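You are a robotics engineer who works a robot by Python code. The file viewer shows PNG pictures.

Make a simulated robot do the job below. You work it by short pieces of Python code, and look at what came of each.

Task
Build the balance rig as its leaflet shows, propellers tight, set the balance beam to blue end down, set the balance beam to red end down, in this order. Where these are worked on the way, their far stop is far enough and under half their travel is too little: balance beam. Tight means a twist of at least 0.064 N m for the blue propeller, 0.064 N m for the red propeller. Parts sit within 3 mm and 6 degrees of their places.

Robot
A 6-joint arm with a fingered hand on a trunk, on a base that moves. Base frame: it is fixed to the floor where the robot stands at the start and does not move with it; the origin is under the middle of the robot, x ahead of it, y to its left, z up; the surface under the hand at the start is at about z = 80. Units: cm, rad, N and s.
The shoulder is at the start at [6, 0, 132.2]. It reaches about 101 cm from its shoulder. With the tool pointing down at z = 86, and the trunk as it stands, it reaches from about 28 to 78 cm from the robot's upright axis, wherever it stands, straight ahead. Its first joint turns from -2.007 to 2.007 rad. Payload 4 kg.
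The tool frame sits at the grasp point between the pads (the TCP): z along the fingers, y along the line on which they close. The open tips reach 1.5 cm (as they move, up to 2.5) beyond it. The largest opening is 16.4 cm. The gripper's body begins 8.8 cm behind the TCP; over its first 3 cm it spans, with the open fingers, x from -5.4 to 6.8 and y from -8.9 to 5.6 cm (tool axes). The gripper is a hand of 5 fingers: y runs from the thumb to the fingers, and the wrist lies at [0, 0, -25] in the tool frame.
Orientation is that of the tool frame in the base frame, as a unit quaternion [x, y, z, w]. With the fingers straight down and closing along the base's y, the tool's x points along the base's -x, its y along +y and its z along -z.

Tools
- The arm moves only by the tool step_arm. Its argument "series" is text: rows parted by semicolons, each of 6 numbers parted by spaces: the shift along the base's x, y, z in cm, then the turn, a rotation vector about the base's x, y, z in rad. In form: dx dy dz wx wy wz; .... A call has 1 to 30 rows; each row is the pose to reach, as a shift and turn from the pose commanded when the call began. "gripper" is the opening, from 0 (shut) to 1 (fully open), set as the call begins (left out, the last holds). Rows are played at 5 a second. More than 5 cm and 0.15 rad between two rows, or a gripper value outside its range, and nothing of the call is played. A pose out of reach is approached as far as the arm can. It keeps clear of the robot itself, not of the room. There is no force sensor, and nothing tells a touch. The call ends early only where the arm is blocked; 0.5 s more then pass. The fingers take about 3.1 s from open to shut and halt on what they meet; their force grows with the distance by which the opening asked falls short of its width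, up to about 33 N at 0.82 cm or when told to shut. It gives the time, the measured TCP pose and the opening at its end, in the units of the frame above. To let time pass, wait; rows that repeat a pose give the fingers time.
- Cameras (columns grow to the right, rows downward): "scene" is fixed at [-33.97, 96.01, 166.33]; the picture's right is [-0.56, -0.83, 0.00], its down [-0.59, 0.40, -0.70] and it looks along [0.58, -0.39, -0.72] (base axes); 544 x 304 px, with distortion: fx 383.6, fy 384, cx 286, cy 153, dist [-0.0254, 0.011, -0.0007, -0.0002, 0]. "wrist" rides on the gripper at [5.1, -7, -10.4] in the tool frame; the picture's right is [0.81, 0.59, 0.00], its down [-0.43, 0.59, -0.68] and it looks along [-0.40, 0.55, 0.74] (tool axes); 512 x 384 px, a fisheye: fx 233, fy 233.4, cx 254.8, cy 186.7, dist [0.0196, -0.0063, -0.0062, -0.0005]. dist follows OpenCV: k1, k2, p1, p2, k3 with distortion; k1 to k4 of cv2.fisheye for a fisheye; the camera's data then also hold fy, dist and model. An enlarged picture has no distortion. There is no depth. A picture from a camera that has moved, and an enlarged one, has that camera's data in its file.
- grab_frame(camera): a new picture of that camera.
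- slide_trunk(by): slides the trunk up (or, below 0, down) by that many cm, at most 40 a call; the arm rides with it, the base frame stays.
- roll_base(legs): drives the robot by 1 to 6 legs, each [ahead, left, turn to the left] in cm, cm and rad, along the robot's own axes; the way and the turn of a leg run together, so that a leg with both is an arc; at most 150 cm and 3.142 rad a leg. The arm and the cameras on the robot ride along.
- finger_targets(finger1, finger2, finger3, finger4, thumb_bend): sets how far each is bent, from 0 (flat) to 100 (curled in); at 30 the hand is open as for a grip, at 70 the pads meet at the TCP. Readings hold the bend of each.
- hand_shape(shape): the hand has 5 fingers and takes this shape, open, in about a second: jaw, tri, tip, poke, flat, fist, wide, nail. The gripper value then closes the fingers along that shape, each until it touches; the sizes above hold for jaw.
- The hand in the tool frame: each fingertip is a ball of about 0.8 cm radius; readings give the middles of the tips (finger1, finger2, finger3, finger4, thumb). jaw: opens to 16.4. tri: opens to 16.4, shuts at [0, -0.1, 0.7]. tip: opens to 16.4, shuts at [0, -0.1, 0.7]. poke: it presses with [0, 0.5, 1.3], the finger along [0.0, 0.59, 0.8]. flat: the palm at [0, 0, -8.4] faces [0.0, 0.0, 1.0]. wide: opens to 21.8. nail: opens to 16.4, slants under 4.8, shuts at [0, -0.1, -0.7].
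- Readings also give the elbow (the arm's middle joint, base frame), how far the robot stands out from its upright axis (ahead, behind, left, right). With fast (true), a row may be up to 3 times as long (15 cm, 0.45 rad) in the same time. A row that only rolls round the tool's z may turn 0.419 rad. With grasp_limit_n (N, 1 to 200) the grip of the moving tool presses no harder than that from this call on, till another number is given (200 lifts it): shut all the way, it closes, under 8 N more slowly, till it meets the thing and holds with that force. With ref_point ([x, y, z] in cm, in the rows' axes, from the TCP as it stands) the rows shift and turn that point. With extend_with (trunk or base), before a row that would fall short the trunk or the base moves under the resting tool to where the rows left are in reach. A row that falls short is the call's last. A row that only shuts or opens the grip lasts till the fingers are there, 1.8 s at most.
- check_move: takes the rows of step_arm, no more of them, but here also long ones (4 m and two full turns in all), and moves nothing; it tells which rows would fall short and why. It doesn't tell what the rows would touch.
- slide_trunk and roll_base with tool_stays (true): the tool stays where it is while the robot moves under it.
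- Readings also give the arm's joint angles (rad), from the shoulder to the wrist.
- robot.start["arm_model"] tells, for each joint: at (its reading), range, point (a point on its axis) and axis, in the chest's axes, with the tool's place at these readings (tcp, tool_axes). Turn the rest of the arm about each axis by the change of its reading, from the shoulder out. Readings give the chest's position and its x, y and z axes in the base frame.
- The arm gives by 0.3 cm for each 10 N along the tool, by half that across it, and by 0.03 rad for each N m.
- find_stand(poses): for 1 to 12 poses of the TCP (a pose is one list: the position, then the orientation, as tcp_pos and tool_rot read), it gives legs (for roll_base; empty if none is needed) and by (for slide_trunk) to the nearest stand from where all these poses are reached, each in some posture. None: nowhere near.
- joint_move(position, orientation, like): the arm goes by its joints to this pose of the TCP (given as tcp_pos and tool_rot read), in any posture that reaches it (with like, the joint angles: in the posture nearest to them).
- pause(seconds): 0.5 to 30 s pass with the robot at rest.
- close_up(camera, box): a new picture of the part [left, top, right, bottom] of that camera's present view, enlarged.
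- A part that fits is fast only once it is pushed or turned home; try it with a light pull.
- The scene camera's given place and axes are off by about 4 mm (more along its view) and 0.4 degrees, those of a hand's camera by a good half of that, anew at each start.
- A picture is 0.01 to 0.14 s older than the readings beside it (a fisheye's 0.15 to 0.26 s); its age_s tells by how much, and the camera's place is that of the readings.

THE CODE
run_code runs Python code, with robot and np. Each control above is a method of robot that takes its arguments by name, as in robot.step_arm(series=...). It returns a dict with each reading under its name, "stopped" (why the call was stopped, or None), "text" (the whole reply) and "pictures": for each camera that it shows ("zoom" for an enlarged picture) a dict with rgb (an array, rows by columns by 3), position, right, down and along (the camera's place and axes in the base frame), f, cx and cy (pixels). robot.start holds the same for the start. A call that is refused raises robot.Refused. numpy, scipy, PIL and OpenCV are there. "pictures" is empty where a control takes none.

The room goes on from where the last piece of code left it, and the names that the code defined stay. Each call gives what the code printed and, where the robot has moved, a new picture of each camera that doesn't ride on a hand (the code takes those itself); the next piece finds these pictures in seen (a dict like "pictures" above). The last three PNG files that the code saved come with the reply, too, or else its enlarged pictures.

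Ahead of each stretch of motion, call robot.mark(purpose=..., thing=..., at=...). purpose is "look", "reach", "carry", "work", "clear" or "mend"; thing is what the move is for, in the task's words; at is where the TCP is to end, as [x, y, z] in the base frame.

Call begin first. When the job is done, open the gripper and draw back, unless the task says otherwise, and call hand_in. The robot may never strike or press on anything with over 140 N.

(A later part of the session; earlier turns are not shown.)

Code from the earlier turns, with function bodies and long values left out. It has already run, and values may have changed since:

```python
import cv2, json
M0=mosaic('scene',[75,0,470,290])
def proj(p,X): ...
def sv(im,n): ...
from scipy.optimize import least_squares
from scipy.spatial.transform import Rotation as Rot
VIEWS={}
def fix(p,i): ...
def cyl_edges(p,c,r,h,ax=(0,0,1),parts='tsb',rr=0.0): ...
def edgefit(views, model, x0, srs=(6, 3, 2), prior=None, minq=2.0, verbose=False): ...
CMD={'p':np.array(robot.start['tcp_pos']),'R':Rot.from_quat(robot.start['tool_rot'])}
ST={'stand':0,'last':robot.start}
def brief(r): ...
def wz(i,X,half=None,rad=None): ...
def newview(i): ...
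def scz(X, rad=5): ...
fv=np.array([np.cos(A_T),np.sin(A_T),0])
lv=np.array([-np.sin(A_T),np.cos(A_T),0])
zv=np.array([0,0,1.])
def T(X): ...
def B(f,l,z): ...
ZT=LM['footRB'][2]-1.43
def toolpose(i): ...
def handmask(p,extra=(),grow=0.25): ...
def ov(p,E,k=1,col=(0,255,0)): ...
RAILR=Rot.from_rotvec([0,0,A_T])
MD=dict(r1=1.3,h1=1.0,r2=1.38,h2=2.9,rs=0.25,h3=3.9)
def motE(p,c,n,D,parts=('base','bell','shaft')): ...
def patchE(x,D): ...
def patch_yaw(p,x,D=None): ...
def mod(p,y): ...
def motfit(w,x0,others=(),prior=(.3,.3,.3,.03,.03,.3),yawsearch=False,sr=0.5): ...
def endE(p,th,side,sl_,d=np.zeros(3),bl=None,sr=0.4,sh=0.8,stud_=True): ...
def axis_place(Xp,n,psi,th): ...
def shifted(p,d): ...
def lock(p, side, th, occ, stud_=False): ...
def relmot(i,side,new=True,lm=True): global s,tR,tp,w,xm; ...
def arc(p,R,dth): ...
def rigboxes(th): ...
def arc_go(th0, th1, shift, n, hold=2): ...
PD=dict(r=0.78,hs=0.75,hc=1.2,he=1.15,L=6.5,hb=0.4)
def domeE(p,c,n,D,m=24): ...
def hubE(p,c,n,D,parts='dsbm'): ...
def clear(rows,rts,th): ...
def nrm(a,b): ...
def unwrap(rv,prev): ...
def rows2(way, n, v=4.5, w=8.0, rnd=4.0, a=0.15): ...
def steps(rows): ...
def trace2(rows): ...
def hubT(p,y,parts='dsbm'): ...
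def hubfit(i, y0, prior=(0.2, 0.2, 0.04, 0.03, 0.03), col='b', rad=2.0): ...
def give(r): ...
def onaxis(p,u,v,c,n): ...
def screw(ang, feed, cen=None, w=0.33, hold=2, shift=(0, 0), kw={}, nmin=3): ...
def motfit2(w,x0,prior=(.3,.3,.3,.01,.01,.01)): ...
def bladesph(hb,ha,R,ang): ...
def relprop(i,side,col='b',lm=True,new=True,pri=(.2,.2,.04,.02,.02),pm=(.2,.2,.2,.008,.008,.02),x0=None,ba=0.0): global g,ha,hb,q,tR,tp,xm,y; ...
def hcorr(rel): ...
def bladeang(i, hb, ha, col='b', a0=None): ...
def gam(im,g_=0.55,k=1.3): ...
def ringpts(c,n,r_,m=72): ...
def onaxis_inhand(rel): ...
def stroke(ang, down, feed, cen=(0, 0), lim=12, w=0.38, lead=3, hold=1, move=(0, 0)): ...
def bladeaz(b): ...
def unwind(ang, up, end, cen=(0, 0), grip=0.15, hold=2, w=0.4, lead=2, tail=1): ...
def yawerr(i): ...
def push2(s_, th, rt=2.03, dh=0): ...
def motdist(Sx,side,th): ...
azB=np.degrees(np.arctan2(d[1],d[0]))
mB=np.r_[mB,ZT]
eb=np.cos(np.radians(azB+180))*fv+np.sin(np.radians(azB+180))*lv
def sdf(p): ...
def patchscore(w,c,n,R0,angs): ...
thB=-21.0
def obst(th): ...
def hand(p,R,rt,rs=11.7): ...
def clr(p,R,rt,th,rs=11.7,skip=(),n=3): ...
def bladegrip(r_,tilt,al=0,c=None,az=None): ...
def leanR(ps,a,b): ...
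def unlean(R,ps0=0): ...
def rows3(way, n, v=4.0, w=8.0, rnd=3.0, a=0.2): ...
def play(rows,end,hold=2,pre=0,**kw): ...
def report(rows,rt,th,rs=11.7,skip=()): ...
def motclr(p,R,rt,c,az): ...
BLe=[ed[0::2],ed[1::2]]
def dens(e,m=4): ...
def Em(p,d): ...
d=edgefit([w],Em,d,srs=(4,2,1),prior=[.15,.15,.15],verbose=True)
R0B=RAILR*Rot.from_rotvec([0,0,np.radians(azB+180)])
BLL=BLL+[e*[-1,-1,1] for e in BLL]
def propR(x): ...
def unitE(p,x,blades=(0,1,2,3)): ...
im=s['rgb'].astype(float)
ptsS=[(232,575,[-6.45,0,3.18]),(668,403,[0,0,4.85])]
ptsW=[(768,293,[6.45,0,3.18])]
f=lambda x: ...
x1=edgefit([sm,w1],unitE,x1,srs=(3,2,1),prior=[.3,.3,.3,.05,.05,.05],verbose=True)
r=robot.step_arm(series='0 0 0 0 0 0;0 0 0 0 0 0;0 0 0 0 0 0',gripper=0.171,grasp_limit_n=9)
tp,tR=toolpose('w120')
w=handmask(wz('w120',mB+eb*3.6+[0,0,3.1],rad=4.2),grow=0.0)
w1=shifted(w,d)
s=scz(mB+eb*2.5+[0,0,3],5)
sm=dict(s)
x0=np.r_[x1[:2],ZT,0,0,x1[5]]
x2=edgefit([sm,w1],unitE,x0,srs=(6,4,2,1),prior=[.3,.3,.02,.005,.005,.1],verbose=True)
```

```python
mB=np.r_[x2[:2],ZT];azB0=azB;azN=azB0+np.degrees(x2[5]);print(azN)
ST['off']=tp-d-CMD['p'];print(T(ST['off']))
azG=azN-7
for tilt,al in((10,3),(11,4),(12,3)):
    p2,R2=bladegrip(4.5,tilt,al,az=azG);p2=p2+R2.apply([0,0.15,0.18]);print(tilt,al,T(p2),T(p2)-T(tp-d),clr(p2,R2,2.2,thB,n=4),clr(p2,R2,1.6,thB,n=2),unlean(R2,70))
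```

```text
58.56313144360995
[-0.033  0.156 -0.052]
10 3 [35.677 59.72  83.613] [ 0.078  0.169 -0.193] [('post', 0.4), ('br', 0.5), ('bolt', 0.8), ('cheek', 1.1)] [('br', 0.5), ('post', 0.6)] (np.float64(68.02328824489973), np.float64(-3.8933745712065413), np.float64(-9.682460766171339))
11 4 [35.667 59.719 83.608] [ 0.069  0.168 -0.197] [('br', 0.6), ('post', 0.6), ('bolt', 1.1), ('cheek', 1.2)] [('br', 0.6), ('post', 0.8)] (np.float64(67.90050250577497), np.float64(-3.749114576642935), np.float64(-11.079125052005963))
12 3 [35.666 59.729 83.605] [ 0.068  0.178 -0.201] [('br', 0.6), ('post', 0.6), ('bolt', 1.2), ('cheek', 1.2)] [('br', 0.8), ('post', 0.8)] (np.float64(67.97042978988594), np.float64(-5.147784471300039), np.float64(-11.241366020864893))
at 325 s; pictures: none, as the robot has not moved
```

```python
p2,R2=bladegrip(4.5,11,3,az=azG);p2=p2+R2.apply([0,0.15,0.18])
rows,end=rows3([(p2-ST['off'],*unlean(R2,70))],5,v=1,w=4)
r=play(rows,end,hold=2,gripper=0.125)
ST['wv']='w121';newview('w121');tp,tR=toolpose('w121')
w=handmask(wz('w121',mB+eb*3.6+[0,0,3.1],rad=4.2),grow=0.0)
s=scz(mB+eb*1.5+[0,0,3],5);sm=dict(s);sm['mask']=np.zeros(s['rgb'].shape[:2],bool);sm['mask'][:,:256]=True
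best=None
for a in np.radians([0,-3,-6,-9]):
    x0=x2+[0,0,0,0,0,a];x3=edgefit([sm],lambda p,x:unitE(p,x,(2,3)),x0,srs=(6,3,1),prior=[.15,.15,.01,.003,.003,.1],verbose=True)
sv(ov(sm,unitE(s,x3),3),'c.png');sv(ov(w,unitE(shifted(w,d),x3+[*d,0,0,0]),2),'a.png')
```

```text
t 326.6 tcp [17.06, 67.4, 83.76] err [0.005 0.078 0.099] [ 1.321  8.486 -6.276] open 2.09 stopped None
  q [-1.196, 0.997, 0.0, 2.019, -1.192, 0.197, -0.379] bend [0.0, 65.0, 65.0, 10.0, 65.0] chest [-8.6, 30.12, 132.22]
  tips [[11.08, -3.55, -0.97], [1.07, 1.4, 0.58], [-1.08, 1.49, 0.57], [-10.66, -3.48, -0.53], [0.0, -1.86, 0.7]]
fit [19.068 71.801 80.02  -0.004 -0.005  0.033] rms 0.59
fit [19.096 71.812 80.02  -0.006 -0.004  0.024] rms 0.67
fit [19.111 71.828 80.021 -0.006 -0.005 -0.115] rms 0.65
fit [19.114 71.833 80.021 -0.005 -0.005 -0.114] rms 0.65
at 327 s; pictures: scene, c.png, a.png
```

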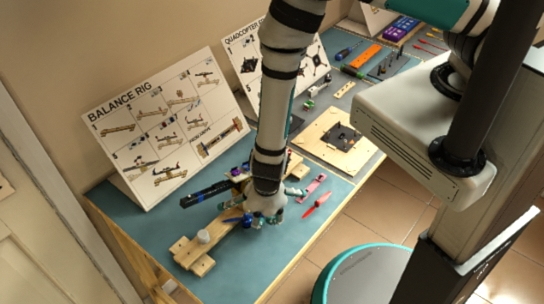

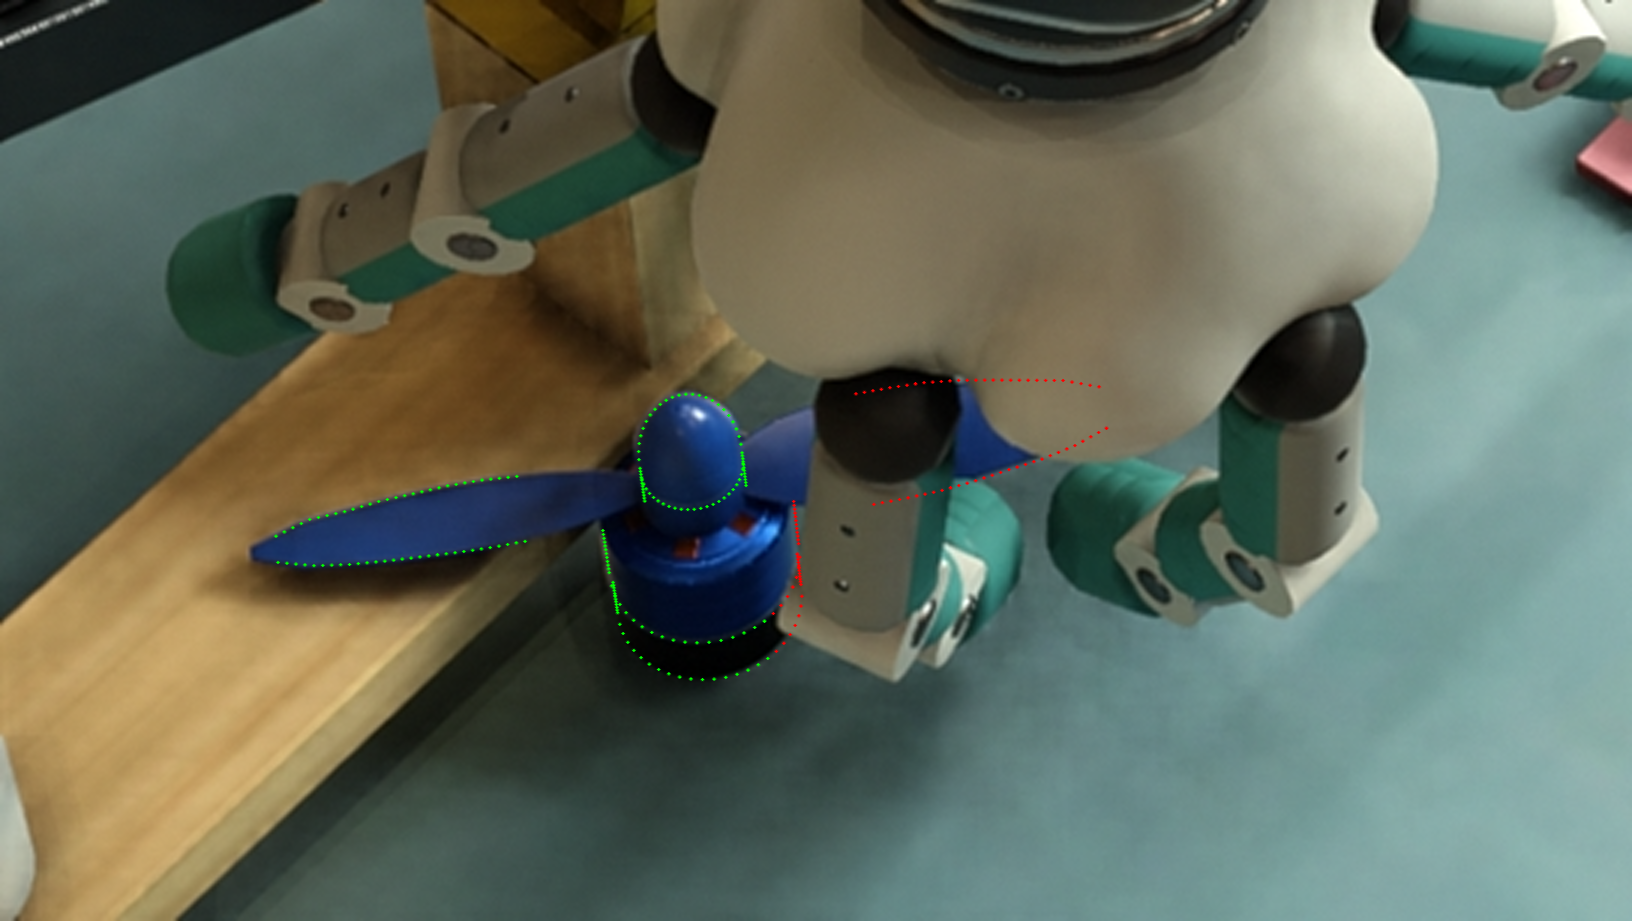

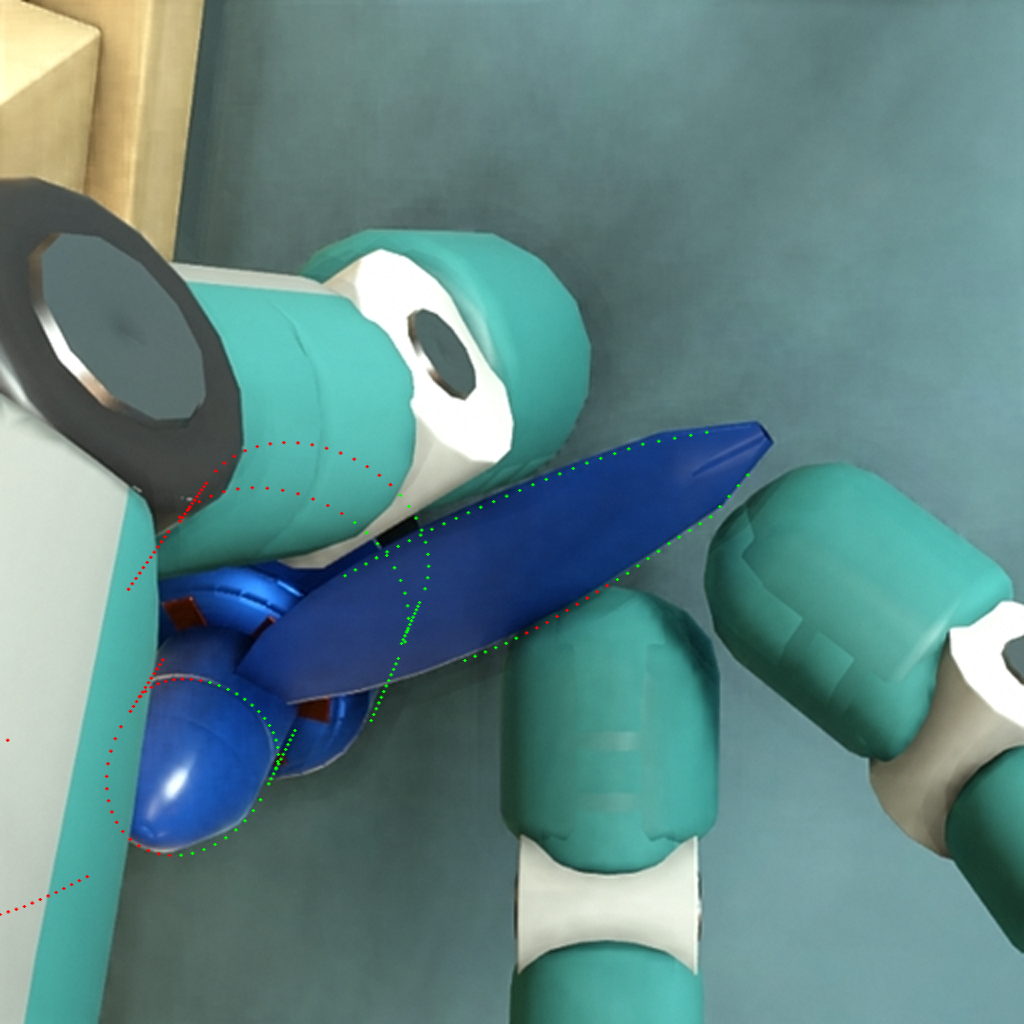

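```python
def both(p,x):
    if p is sm: return unitE(p,x[:6],(2,3))
    return unitE(p,x[:6]+np.r_[x[6:9],0,0,0],(0,1))
xx=edgefit([sm,w],both,np.r_[x3,d],srs=(2,1,1),prior=[.15,.15,.01,.003,.003,.1,.15,.15,.15],verbose=True);x3=xx[:6];d=xx[6:];print(T(x3[:3]),azB0+np.degrees(x3[5]),T(d))
for k in(0,1): print('edge',k,tR.inv().apply(x3[:3]+propR(x3).apply(BLL[k][8:25:4])+d-tp).round(2).tolist())
print(VIEWS['w121']['tips'],T(tp-d),T(tp-d-CMD['p']))
s2=scz(tp-d+[0,0,-0.6],2.5)
sv(ov(s2,[tp-d+tR.apply(VIEWS['w121']['tips'])]+unitE(s2,x3,(0,1))+[tp-d+tR.apply(VIEWS['w121']['tips'][k])+0.8*(np.cos(t)*s2['right']+np.sin(t)*s2['down']) for k in(1,2) for t in [np.linspace(0,6.28,30)[:,None]]],3),'c.png')
sv(ov(w,[tp+tR.apply(VIEWS['w121']['tips'][k])+0.8*(np.cos(t)*w['right']+np.sin(t)*w['down']) for k in(1,2,4) for t in [np.linspace(0,6.28,30)[:,None]]],2),'a.png')
```

```text
fit [19.122 71.855 80.021 -0.004 -0.007 -0.115  0.159 -0.123  0.218] rms 0.47
[38.989 63.314 80.021] 50.23384133093141 [ 0.117 -0.164  0.218]
edge 0 [[-1.12, -1.1, 0.29], [-0.62, -1.05, 0.27], [-0.12, -0.97, 0.28], [0.38, -0.89, 0.28], [0.88, -0.79, 0.26]]
edge 1 [[-1.12, 0.51, 0.55], [-0.62, 0.46, 0.51], [-0.12, 0.39, 0.45], [0.38, 0.31, 0.43], [0.87, 0.22, 0.34]]
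[[ 11.08  -3.55  -0.97]
 [  1.07   1.4    0.58]
 [ -1.08   1.49   0.57]
 [-10.66  -3.48  -0.53]
 [  0.    -1.86   0.7 ]] [35.741 59.981 83.518] [ 0.036  0.414 -0.143]
at 327 s; pictures: c.png, a.png
```

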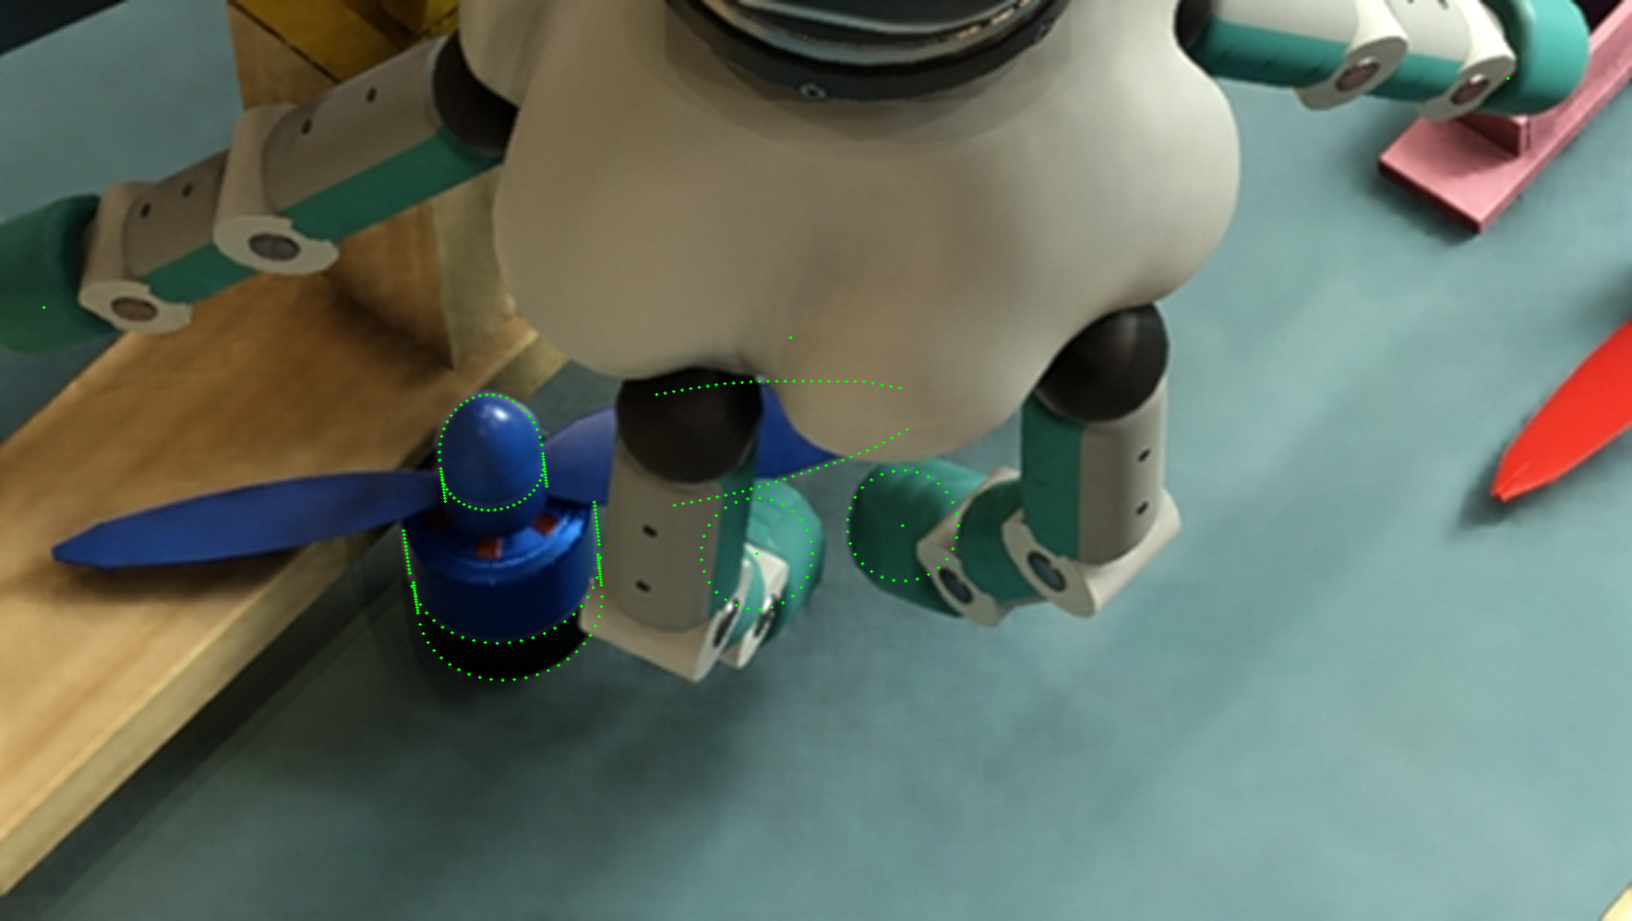

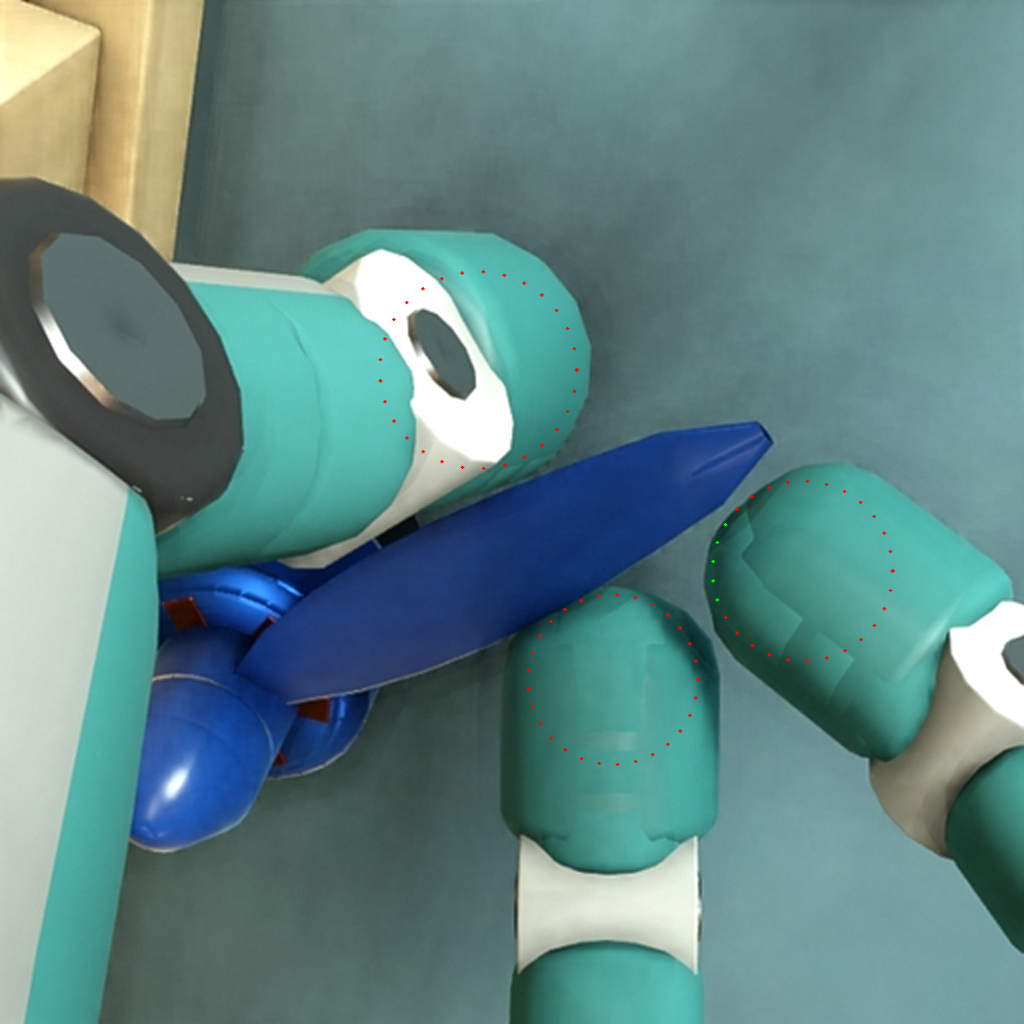

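```python
r=robot.step_arm(series='0 0 0 0 0 0',gripper=0.04,grasp_limit_n=4);brief(r);print(r['fingertips'])
ST['wv']='w122';newview('w122');tp,tR=toolpose('w122')
w=handmask(wz('w122',mB+eb*3.6+[0,0,3.1],rad=4.2),grow=0.0);w1=shifted(w,d)
s=scz(mB+eb*1.5+[0,0,3],5);sm=dict(s);sm['mask']=np.zeros(s['rgb'].shape[:2],bool);sm['mask'][:,:250]=True
x4=edgefit([sm,w1],lambda p,x:unitE(p,x,(2,3) if p is sm else (0,1)),x3,srs=(5,3,2,1),prior=[.3,.3,.3,.05,.05,.1],verbose=True);print(T(x4[:3]),azB0+np.degrees(x4[5]),T(propR(x4).apply([0,0,1])))
for k in(0,1): print('edge',k,tR.inv().apply(x4[:3]+propR(x4).apply(BLL[k][8:25:4])+d-tp).round(2).tolist())
sv(ov(w1,unitE(w1,x4),2),'a.png');sv(ov(sm,unitE(s,x4),3),'c.png')
```

```text
t 327.7 tcp [17.05, 67.4, 83.76] err [-0.005  0.078  0.099] [ 1.321  8.486 -6.276] open 1.14 stopped None
  q [-1.196, 0.997, 0.0, 2.019, -1.192, 0.197, -0.379] bend [12.0, 68.0, 67.0, 12.0, 67.0] chest [-8.6, 30.12, 132.22]
[[10.63, -3.41, -0.55], [0.64, 1.01, 0.67], [-0.78, 1.27, 0.7], [-10.51, -3.43, -0.38], [0.09, -1.28, 0.69]]
fit [19.265 71.81  80.085 -0.031 -0.057 -0.115] rms 0.38
[39.113 63.23  80.085] 50.27046869915737 [-0.046  0.046  0.998]
edge 0 [[-1.16, -1.09, 0.17], [-0.66, -1.04, 0.16], [-0.16, -0.97, 0.17], [0.34, -0.88, 0.17], [0.84, -0.79, 0.15]]
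edge 1 [[-1.15, 0.5, 0.52], [-0.65, 0.45, 0.48], [-0.16, 0.38, 0.41], [0.34, 0.31, 0.39], [0.84, 0.22, 0.29]]
at 328 s; pictures: scene, a.png, c.png
```

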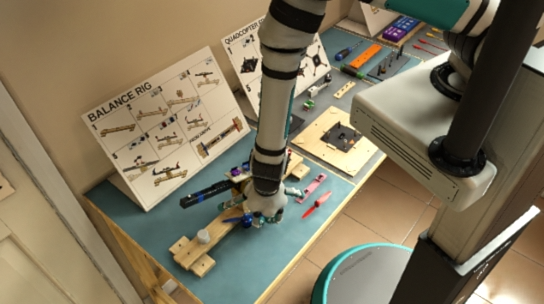

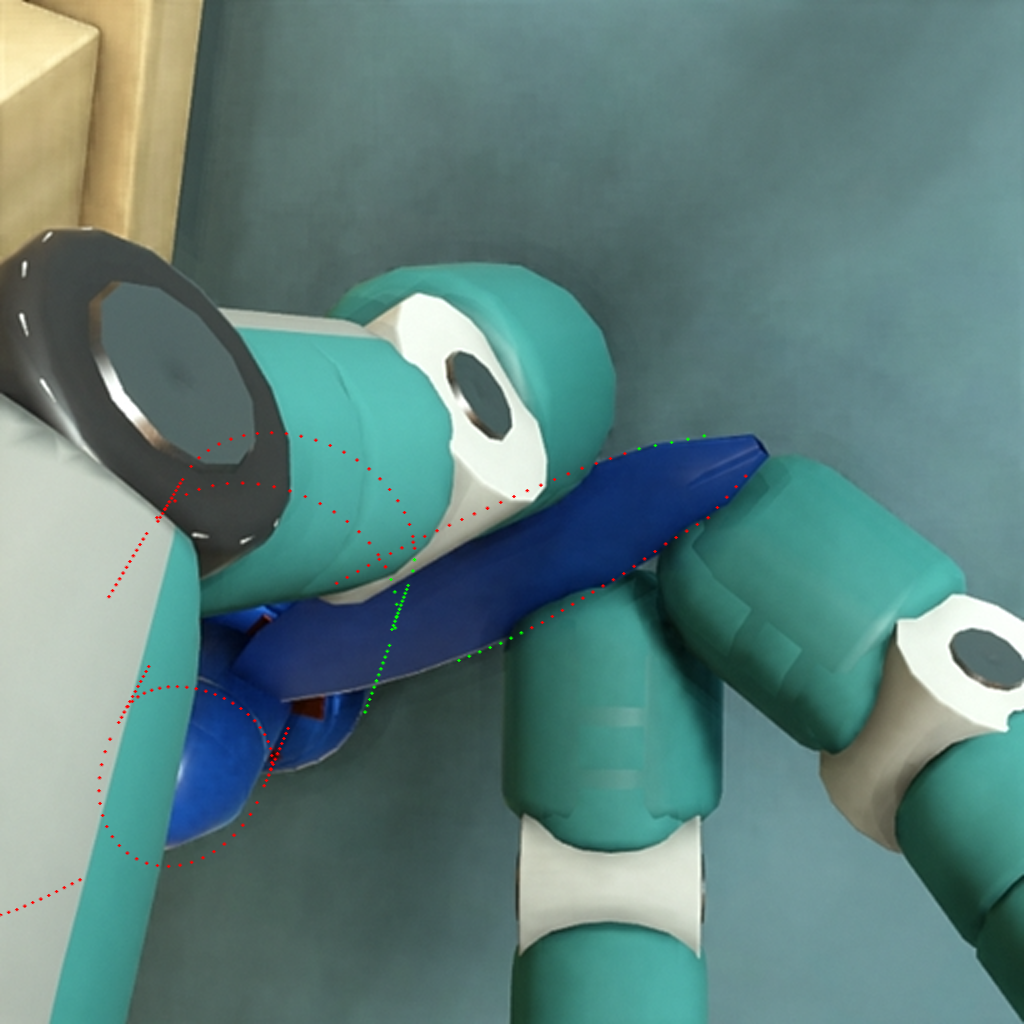

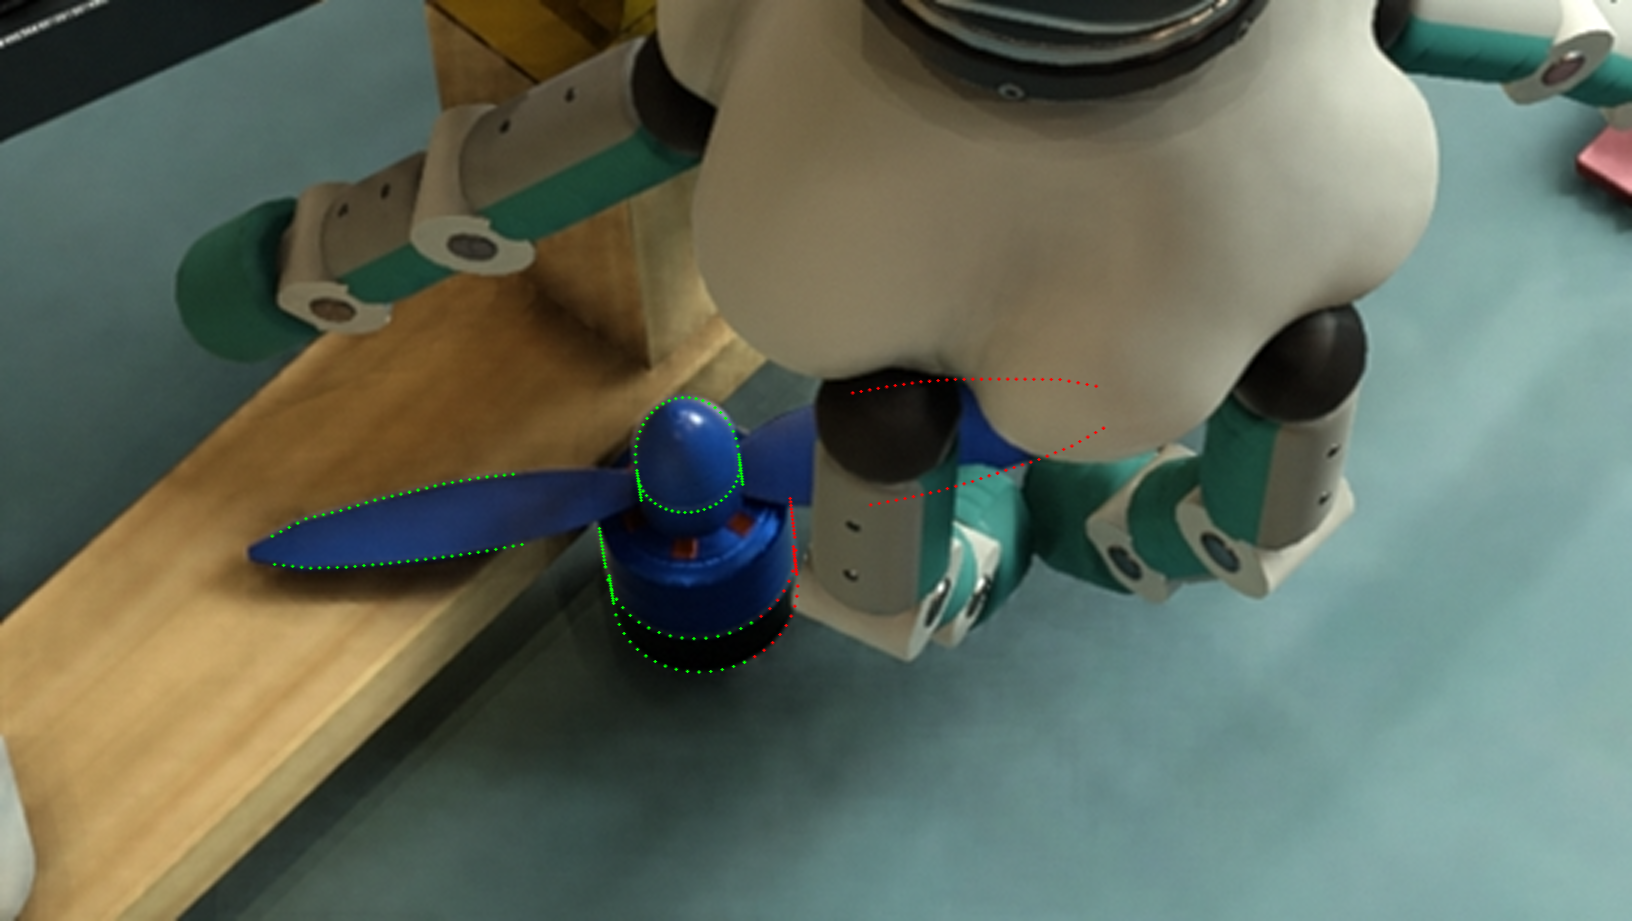

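```python
u0=unlean(CMD['R'],70);m0=np.r_[x4[:2],ZT];m1=B(33.2,62.8,ZT);n_=13;t=np.arange(1,n_+1)/n_;a=0.25
sf=np.where(t<a,t**2/(2*a),np.where(t>1-a,1-a-(1-t)**2/(2*a),t-a/2))/(1-a);rows=[]
for k in sf:
    Q=Rot.from_rotvec([0,0,np.radians(22)*k**1.5]);p=m0+(m1-m0)*k+Q.apply(CMD['p']-m0)+[0,0,0.05*min(1,3*k)];rows.append(np.r_[p-CMD['p'],Q.as_rotvec()])
rows=np.array(rows);end=(p,Q*CMD['R'],u0[0]+22)
report(rows,1.4,thB,rs=11.0)
robot.mark(purpose='mend',thing='blue motor',at=[float(a) for a in p])
r=play(rows,end,hold=2)
ST['wv']='w123';newview('w123');tp,tR=toolpose('w123')
x0=x4.copy();x0[:2]=m1[:2];x0[5]+=np.radians(22)
w=handmask(wz('w123',tp+tR.apply([-1.5,0,0.8]),rad=4.5),grow=0.0)
s=scz(m1+[0,0,3],6)
sv(ov(w,unitE(w,x0),2),'a.png');sv(ov(s,unitE(s,x0),3),'c.png')
```

```text
1 [35.6 59.6 83.7] [-1.2   1.01  2.01 -1.21  0.21 -0.36] [('br', 0.4), ('post', 0.7)]
2 [35.4 59.5 83.7] [-1.2   1.01  2.02 -1.23  0.2  -0.34] [('br', 0.5), ('post', 0.6)]
3 [34.9 59.4 83.7] [-1.21  1.01  2.03 -1.28  0.2  -0.3 ] [('br', 0.6), ('post', 0.7)]
4 [34.4 59.3 83.7] [-1.22  1.    2.04 -1.35  0.2  -0.24] [('rail', 0.7), ('br', 0.9)]
5 [34.  59.2 83.7] [-1.22  1.    2.06 -1.44  0.19 -0.18] [('rail', 0.7), ('rprop', 1.1)]
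6 [33.5 59.  83.7] [-1.23  1.    2.08 -1.54  0.19 -0.11] [('rail', 0.7), ('rprop', 1.0)]
7 [33.1 58.8 83.7] [-1.23  0.99  2.09 -1.65  0.19 -0.04] [('rail', 0.7), ('rprop', 1.0)]
8 [32.6 58.7 83.7] [-1.24  0.99  2.11 -1.76  0.18  0.04] [('rail', 0.7), ('rprop', 1.1)]
9 [32.3 58.5 83.7] [-1.24  0.99  2.12 -1.88  0.19  0.11] [('rail', 0.8), ('rprop', 1.2)]
10 [31.9 58.3 83.7] [-1.24  0.99  2.14 -2.    0.19  0.18] [('pink', 1.2), ('rail', 1.3)]
11 [31.6 58.2 83.7] [-1.25  0.98  2.15 -2.09  0.19  0.23] [('pink', 1.2), ('rprop', 1.6)]
12 [31.5 58.2 83.7] [-1.25  0.98  2.16 -2.14  0.2   0.26] [('pink', 1.2), ('rprop', 1.7)]
13 [31.4 58.1 83.7] [-1.25  0.98  2.16 -2.16  0.2   0.27] [('pink', 1.2), ('rprop', 1.8)]
(np.float64(0.52), np.float64(0.053), np.float64(0.053)) every row is in reach
t 331.2 tcp [13.27, 64.66, 83.73] err [-0.088 -0.048  0.019] [-2.94   3.395 -1.561] open 0.7 stopped None
  q [-1.248, 0.974, 0.0, 2.173, -2.183, 0.197, 0.29] bend [0.0, 68.0, 68.0, 8.0, 68.0] chest [-8.62, 30.11, 132.22]
  tips [[11.25, -3.6, -1.03], [0.73, 0.96, 0.7], [-0.71, 0.9, 0.66], [-10.92, -3.52, -0.72], [0.07, -1.1, 0.61]]
at 331 s; pictures: scene, a.png, c.png
```

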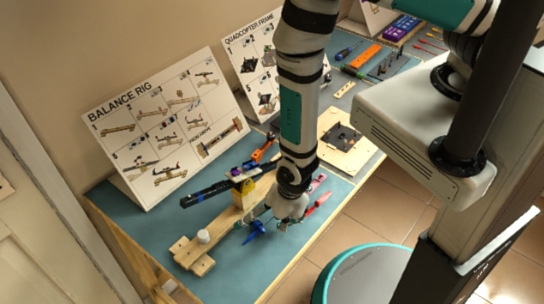

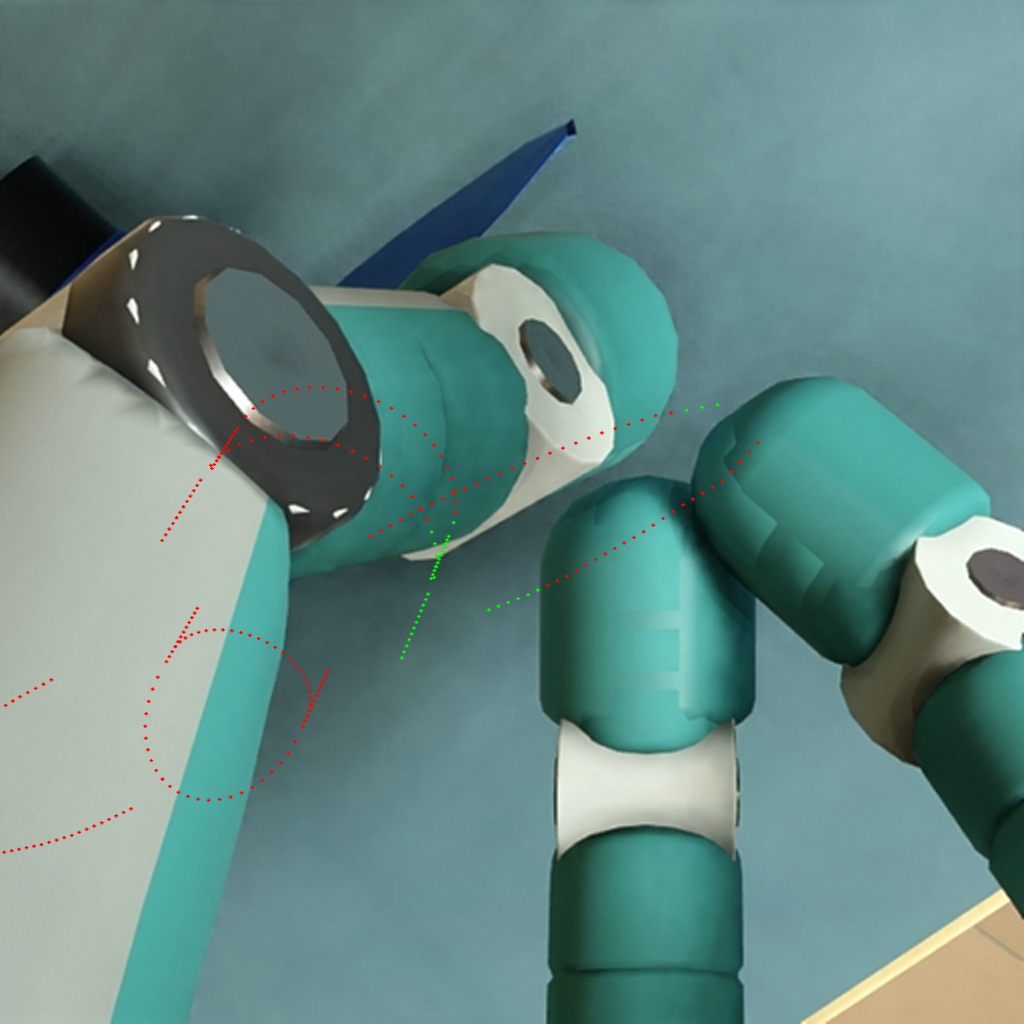

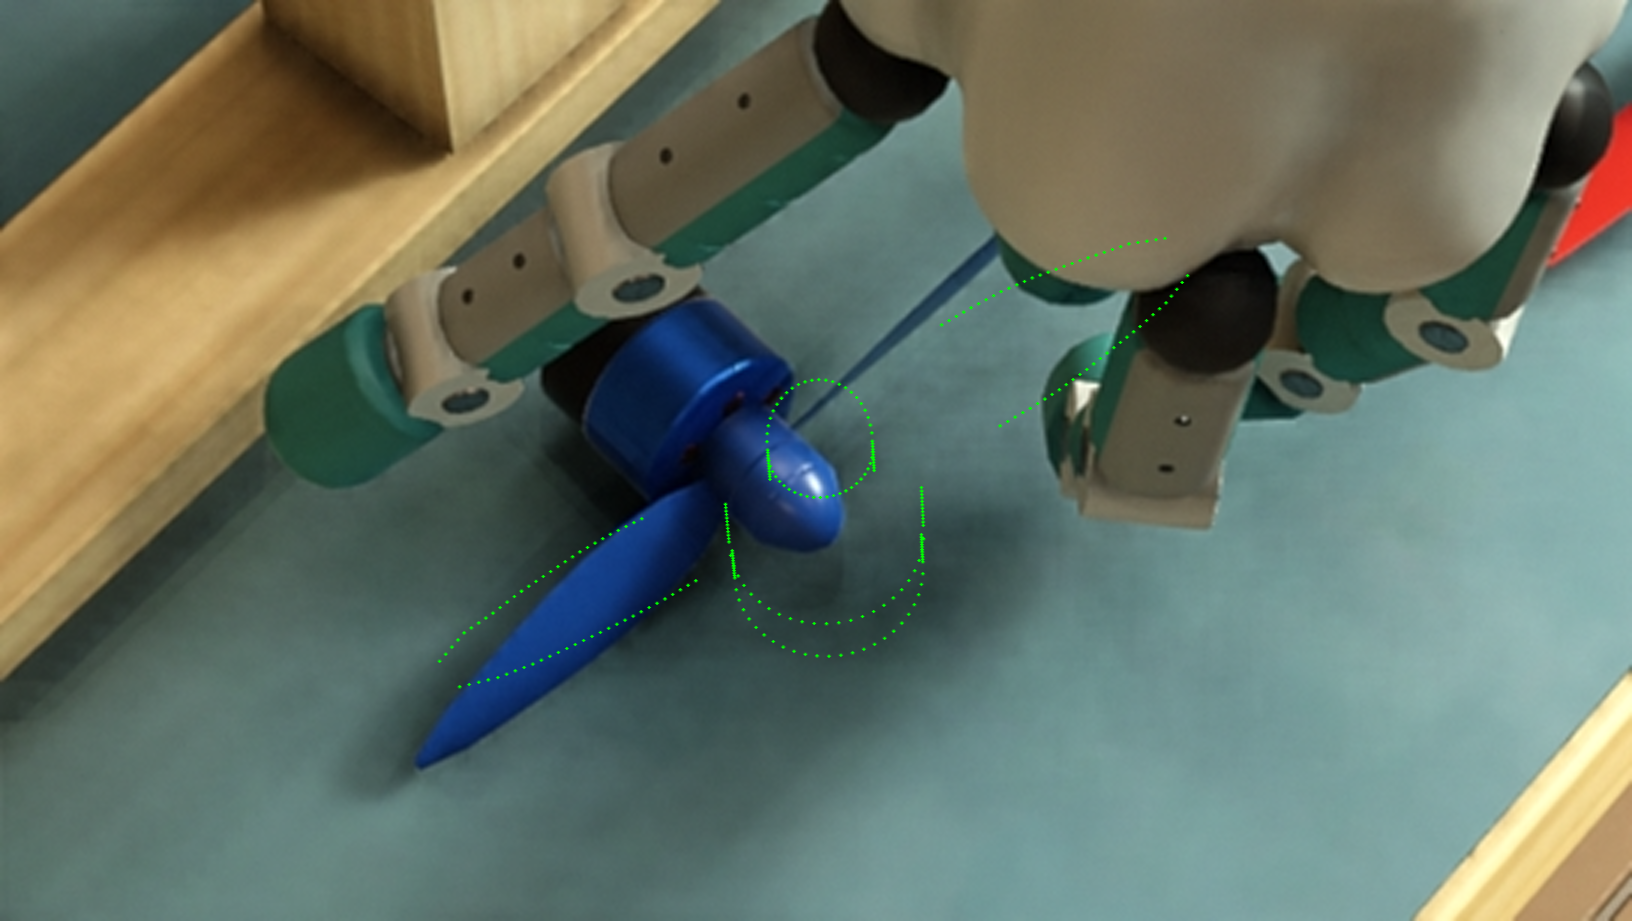

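```python
def uR(R): return R
def unitE2(p,c,R,blades=(0,1,2,3),parts=('base','bell')):
    n=R.apply([0,0,1]);E=cyl_edges(p,c,MD['r1'],MD['h1'],n,parts='s')+cyl_edges(p,c+n*MD['h1'],MD['r2'],MD['h2']-MD['h1']-0.25,n,parts='sb')
    return E+hubE(p,c+n*2.7,n,PD,'dsm')+[c+R.apply(BLL[k]) for k in blades]
def azv(a): return np.cos(np.radians(a))*fv+np.sin(np.radians(a))*lv
def lyR(az,roll):  # z along the motor's axis, x along the blade on the right
    n=azv(az);e=np.cross(zv,n);return Rot.from_rotvec(n*np.radians(roll))*Rot.from_matrix(np.stack([e,np.cross(n,e),n],1))
pts=[(418,766,[-6.45,0,3.18]),(828,530,[0,0,4.85])];ptw=[(573,127,[6.45,0,3.18])]
w1=shifted(w,d*0.7)
def f(x):
    c=np.r_[x[:2],ZT+1.39];R=lyR(x[2],x[3])
    return np.concatenate([proj(s,c+R.apply(X))-[(u_-1)/3,(v_-1)/3] for u_,v_,X in pts]+[(proj(w1,c+R.apply(X))-[(u_-.5)/2,(v_-.5)/2])*0.5 for u_,v_,X in ptw])
sol=least_squares(f,[*B(37.4,62.6,0)[:2],175,0]);xl=sol.x;print(T(np.r_[xl[:2],0]),xl[2:],sol.fun.round(1))
sm=dict(s);m=np.ones(s['rgb'].shape[:2],bool);m[:,330:]=False;cv2.fillPoly(m.view(np.uint8),[np.array([[80,170],[150,150],[240,95],[330,20],[80,20]])],0);sm['mask']=m
xl=edgefit([sm],lambda p,x:unitE2(p,np.r_[x[:2],ZT+1.39],lyR(x[2],x[3])),xl,srs=(4,2,1),prior=[.3,.3,5,5],verbose=True);cL=np.r_[xl[:2],ZT+1.39];RL=lyR(xl[2],xl[3]);print(T(cL),xl[2:])
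sv(ov(sm,unitE2(s,cL,RL),3),'c.png');sv(ov(w1,unitE2(w1,cL,RL),2),'a.png')
m_=fix(M0,'S');s3=scz(B(23,66,ZT),12)
sv(ov(s3,[np.array([B(f_,l_,ZT) for l_ in np.arange(50,88,1.)]) for f_ in(20,22,24)],2.5),'b.png')
```

```text
[37.845 62.124  0.   ] [171.148  12.666] [-0.5  0.3  0.5 -0.4  0.   0. ]
fit [ 18.252  70.581 172.949   7.064] rms 0.6
[37.789 62.344 81.416] [172.949   7.064]
at 331 s; pictures: c.png, a.png, b.png
```

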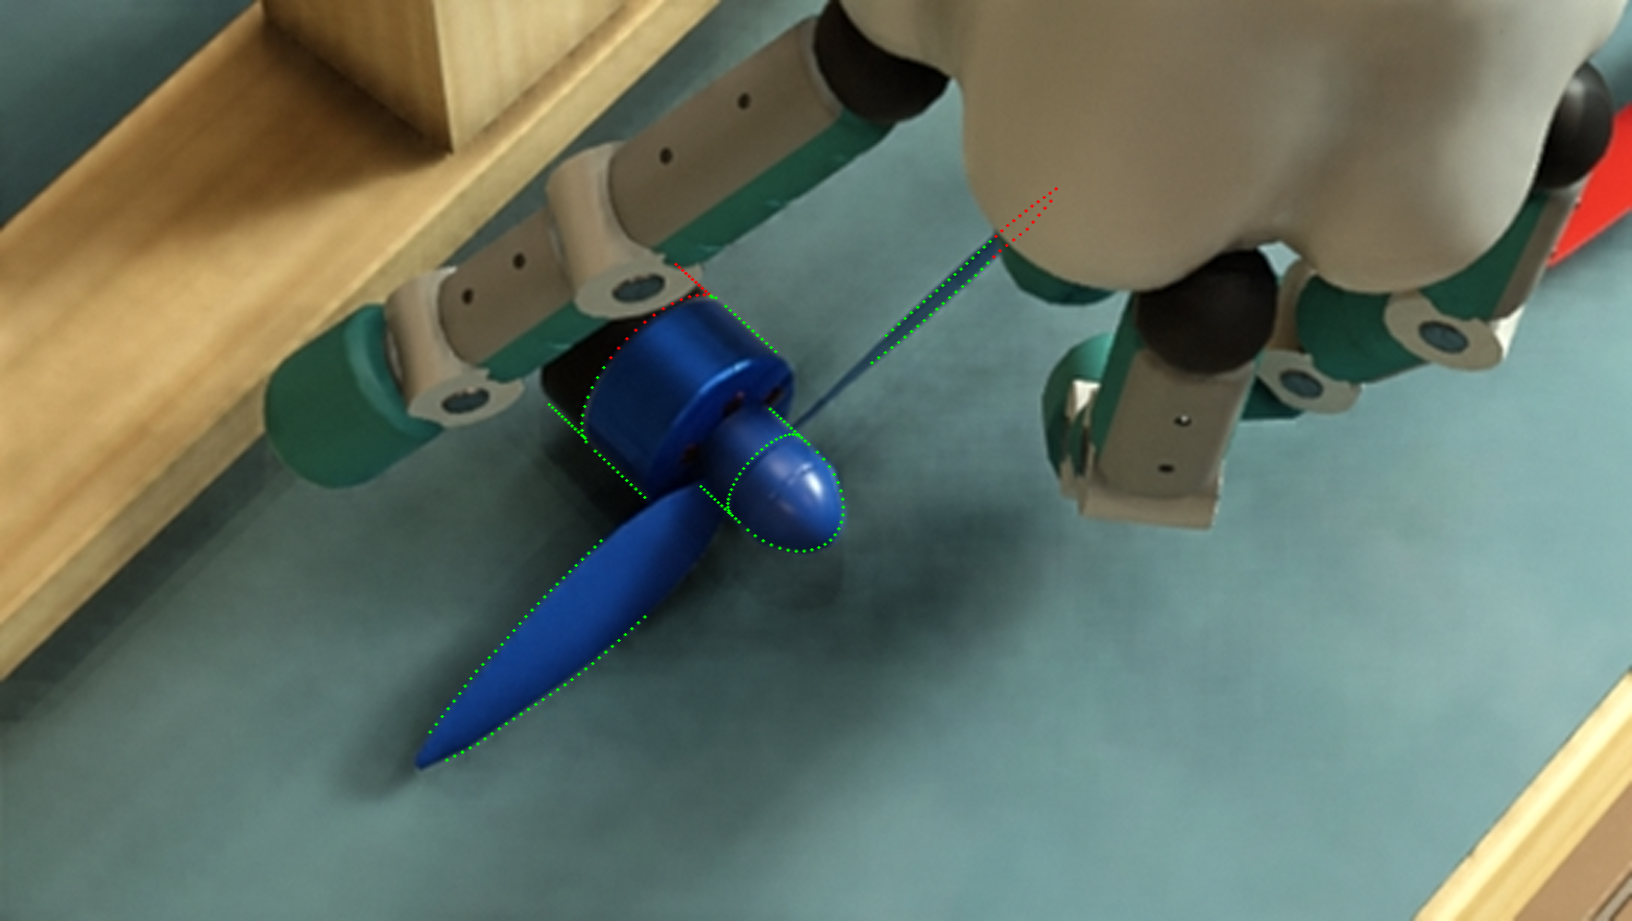

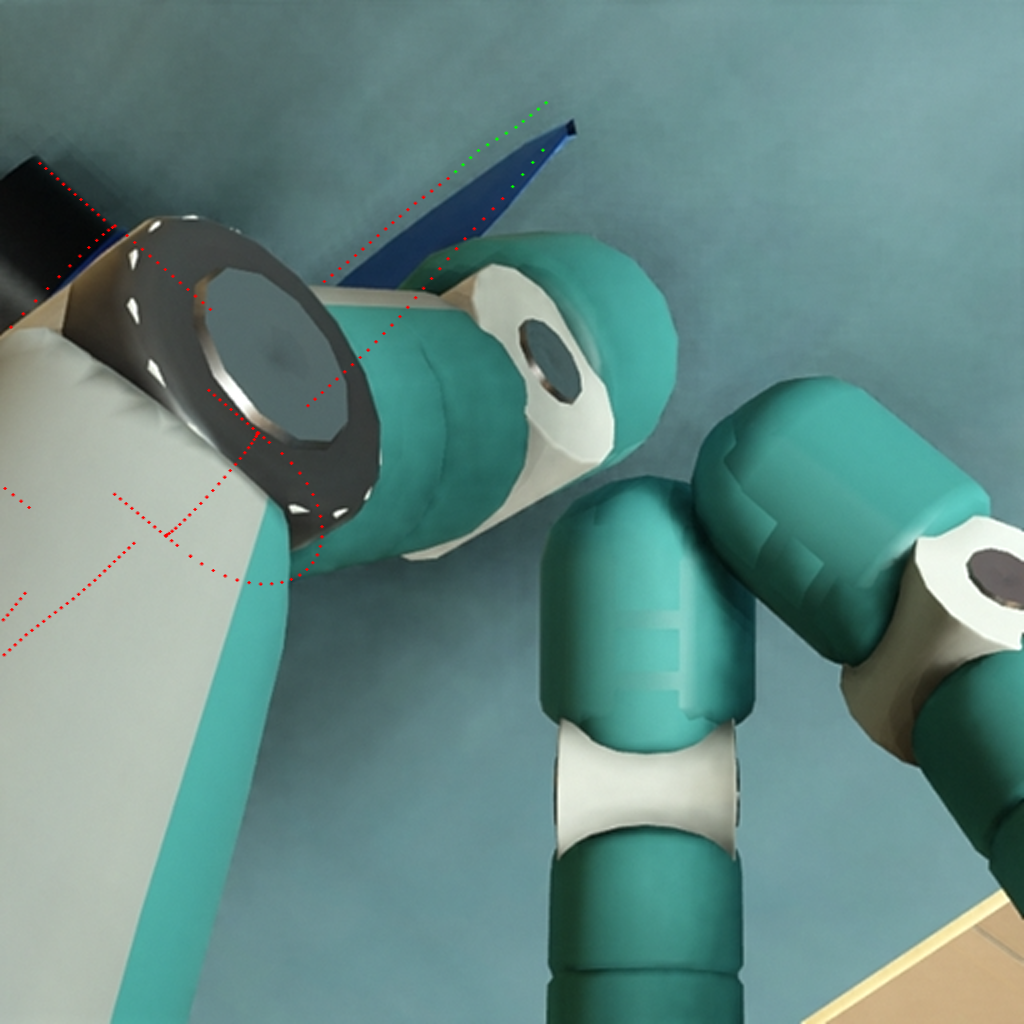

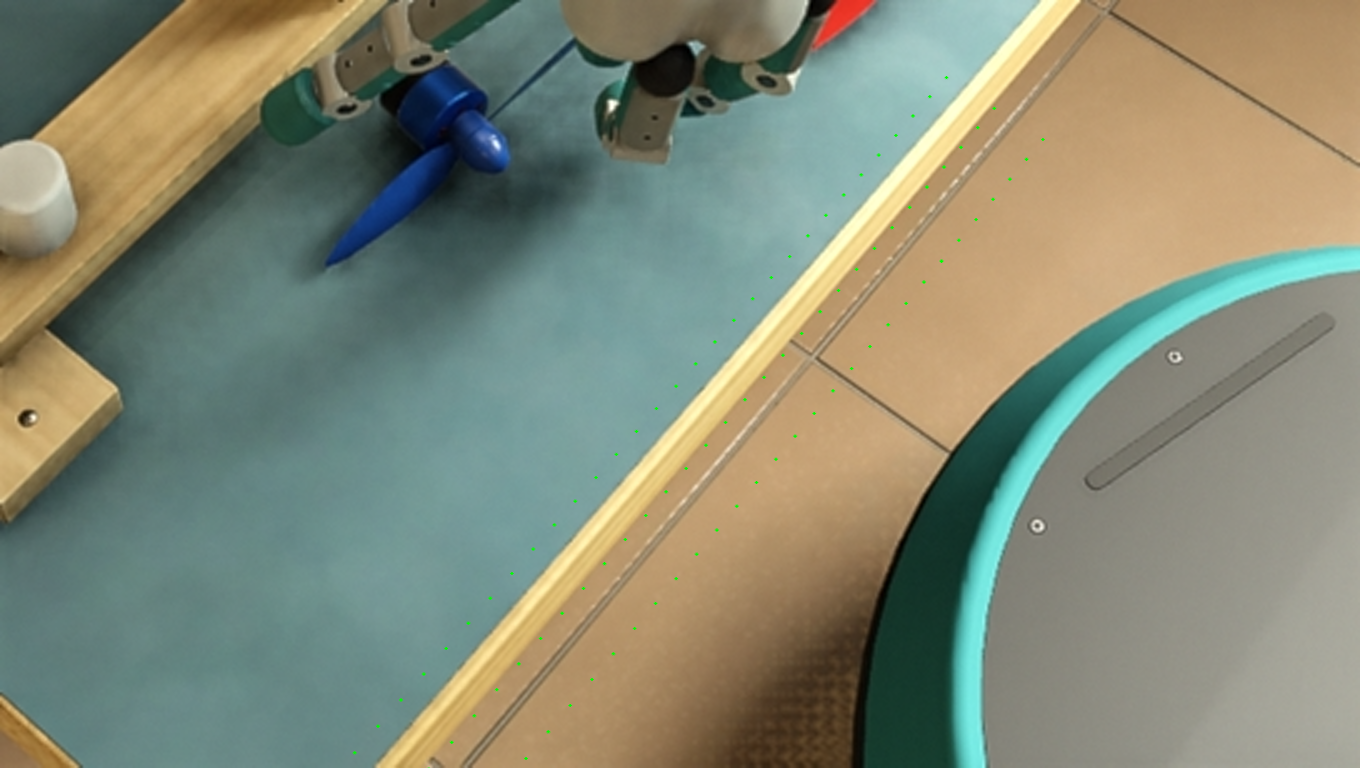

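```python
print([(j.get('range') if isinstance(j,dict) else j) for j in (robot.start['arm_model']['joints'] if 'joints' in robot.start['arm_model'] else [])] or robot.start['arm_model'])
w=handmask(wz('w123',cL+RL.apply([2.5,0,2.5]),rad=5),grow=0.0)
def ly(p,x):
    c=np.r_[x[:2],ZT+1.39]+(x[4:7] if p is w else 0);return unitE2(p,c,lyR(x[2],x[3]))
x0=np.r_[(sol.x+xl)/2,d*0.7];x0[3]=11
xx=edgefit([sm,w],ly,x0,srs=(4,3,2,1),prior=[.3,.3,5,5,.12,.12,.12],verbose=True);xl=xx[:4];d=xx[4:];cL=np.r_[xl[:2],ZT+1.39];RL=lyR(xl[2],xl[3]);print(T(cL),xl[2:],T(d))
sv(ov(sm,ly(sm,xx),3),'c.png');sv(ov(w,ly(w,xx),2),'a.png')
```

```text
{'at': [-0.75957, 0.43738, 0.0, 2.01428, 0.00122, 0.68906, -0.8121], 'range': [[-1.95477, 1.95477], [-0.31416, 2.70526], [0.0, 0.0], [0.03491, 2.56563], [-2.86234, 2.86234], [-1.41372, 1.41372], [-3.00197, 3.00197]], 'point': [[5.89, -0.25, -9.96], [5.88, -0.27, 0.04], [9.12, 2.79, 9.63], [19.24, 12.38, 30.38], [27.4, 20.14, 22.91], [40.1, 32.23, 1.74], [40.11, 32.25, -5.26]], 'axis': [[0.0009, 0.0021, -1.0], [-0.6886, 0.7251, 0.0009], [0.0, 0.0, 0.0], [-0.6886, 0.7251, 0.0009], [0.4622, 0.4398, -0.77], [-0.688, 0.7257, 0.0016], [0.001, 0.0031, -1.0]], 'slides': [False, False, False, False, False, False, False], 'tcp': [40.13, 32.31, -23.26], 'tool_axes': [[-1.0, 0.0, -0.001], [0.0, 1.0, 0.0031], [0.001, 0.0031, -1.0]]}
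fit [ 18.252  70.579 172.913   7.151  -0.061  -0.082   0.182] rms 0.44
[37.789 62.343 81.416] [172.913   7.151] [-0.082 -0.061  0.182]
at 331 s; pictures: c.png, a.png
```

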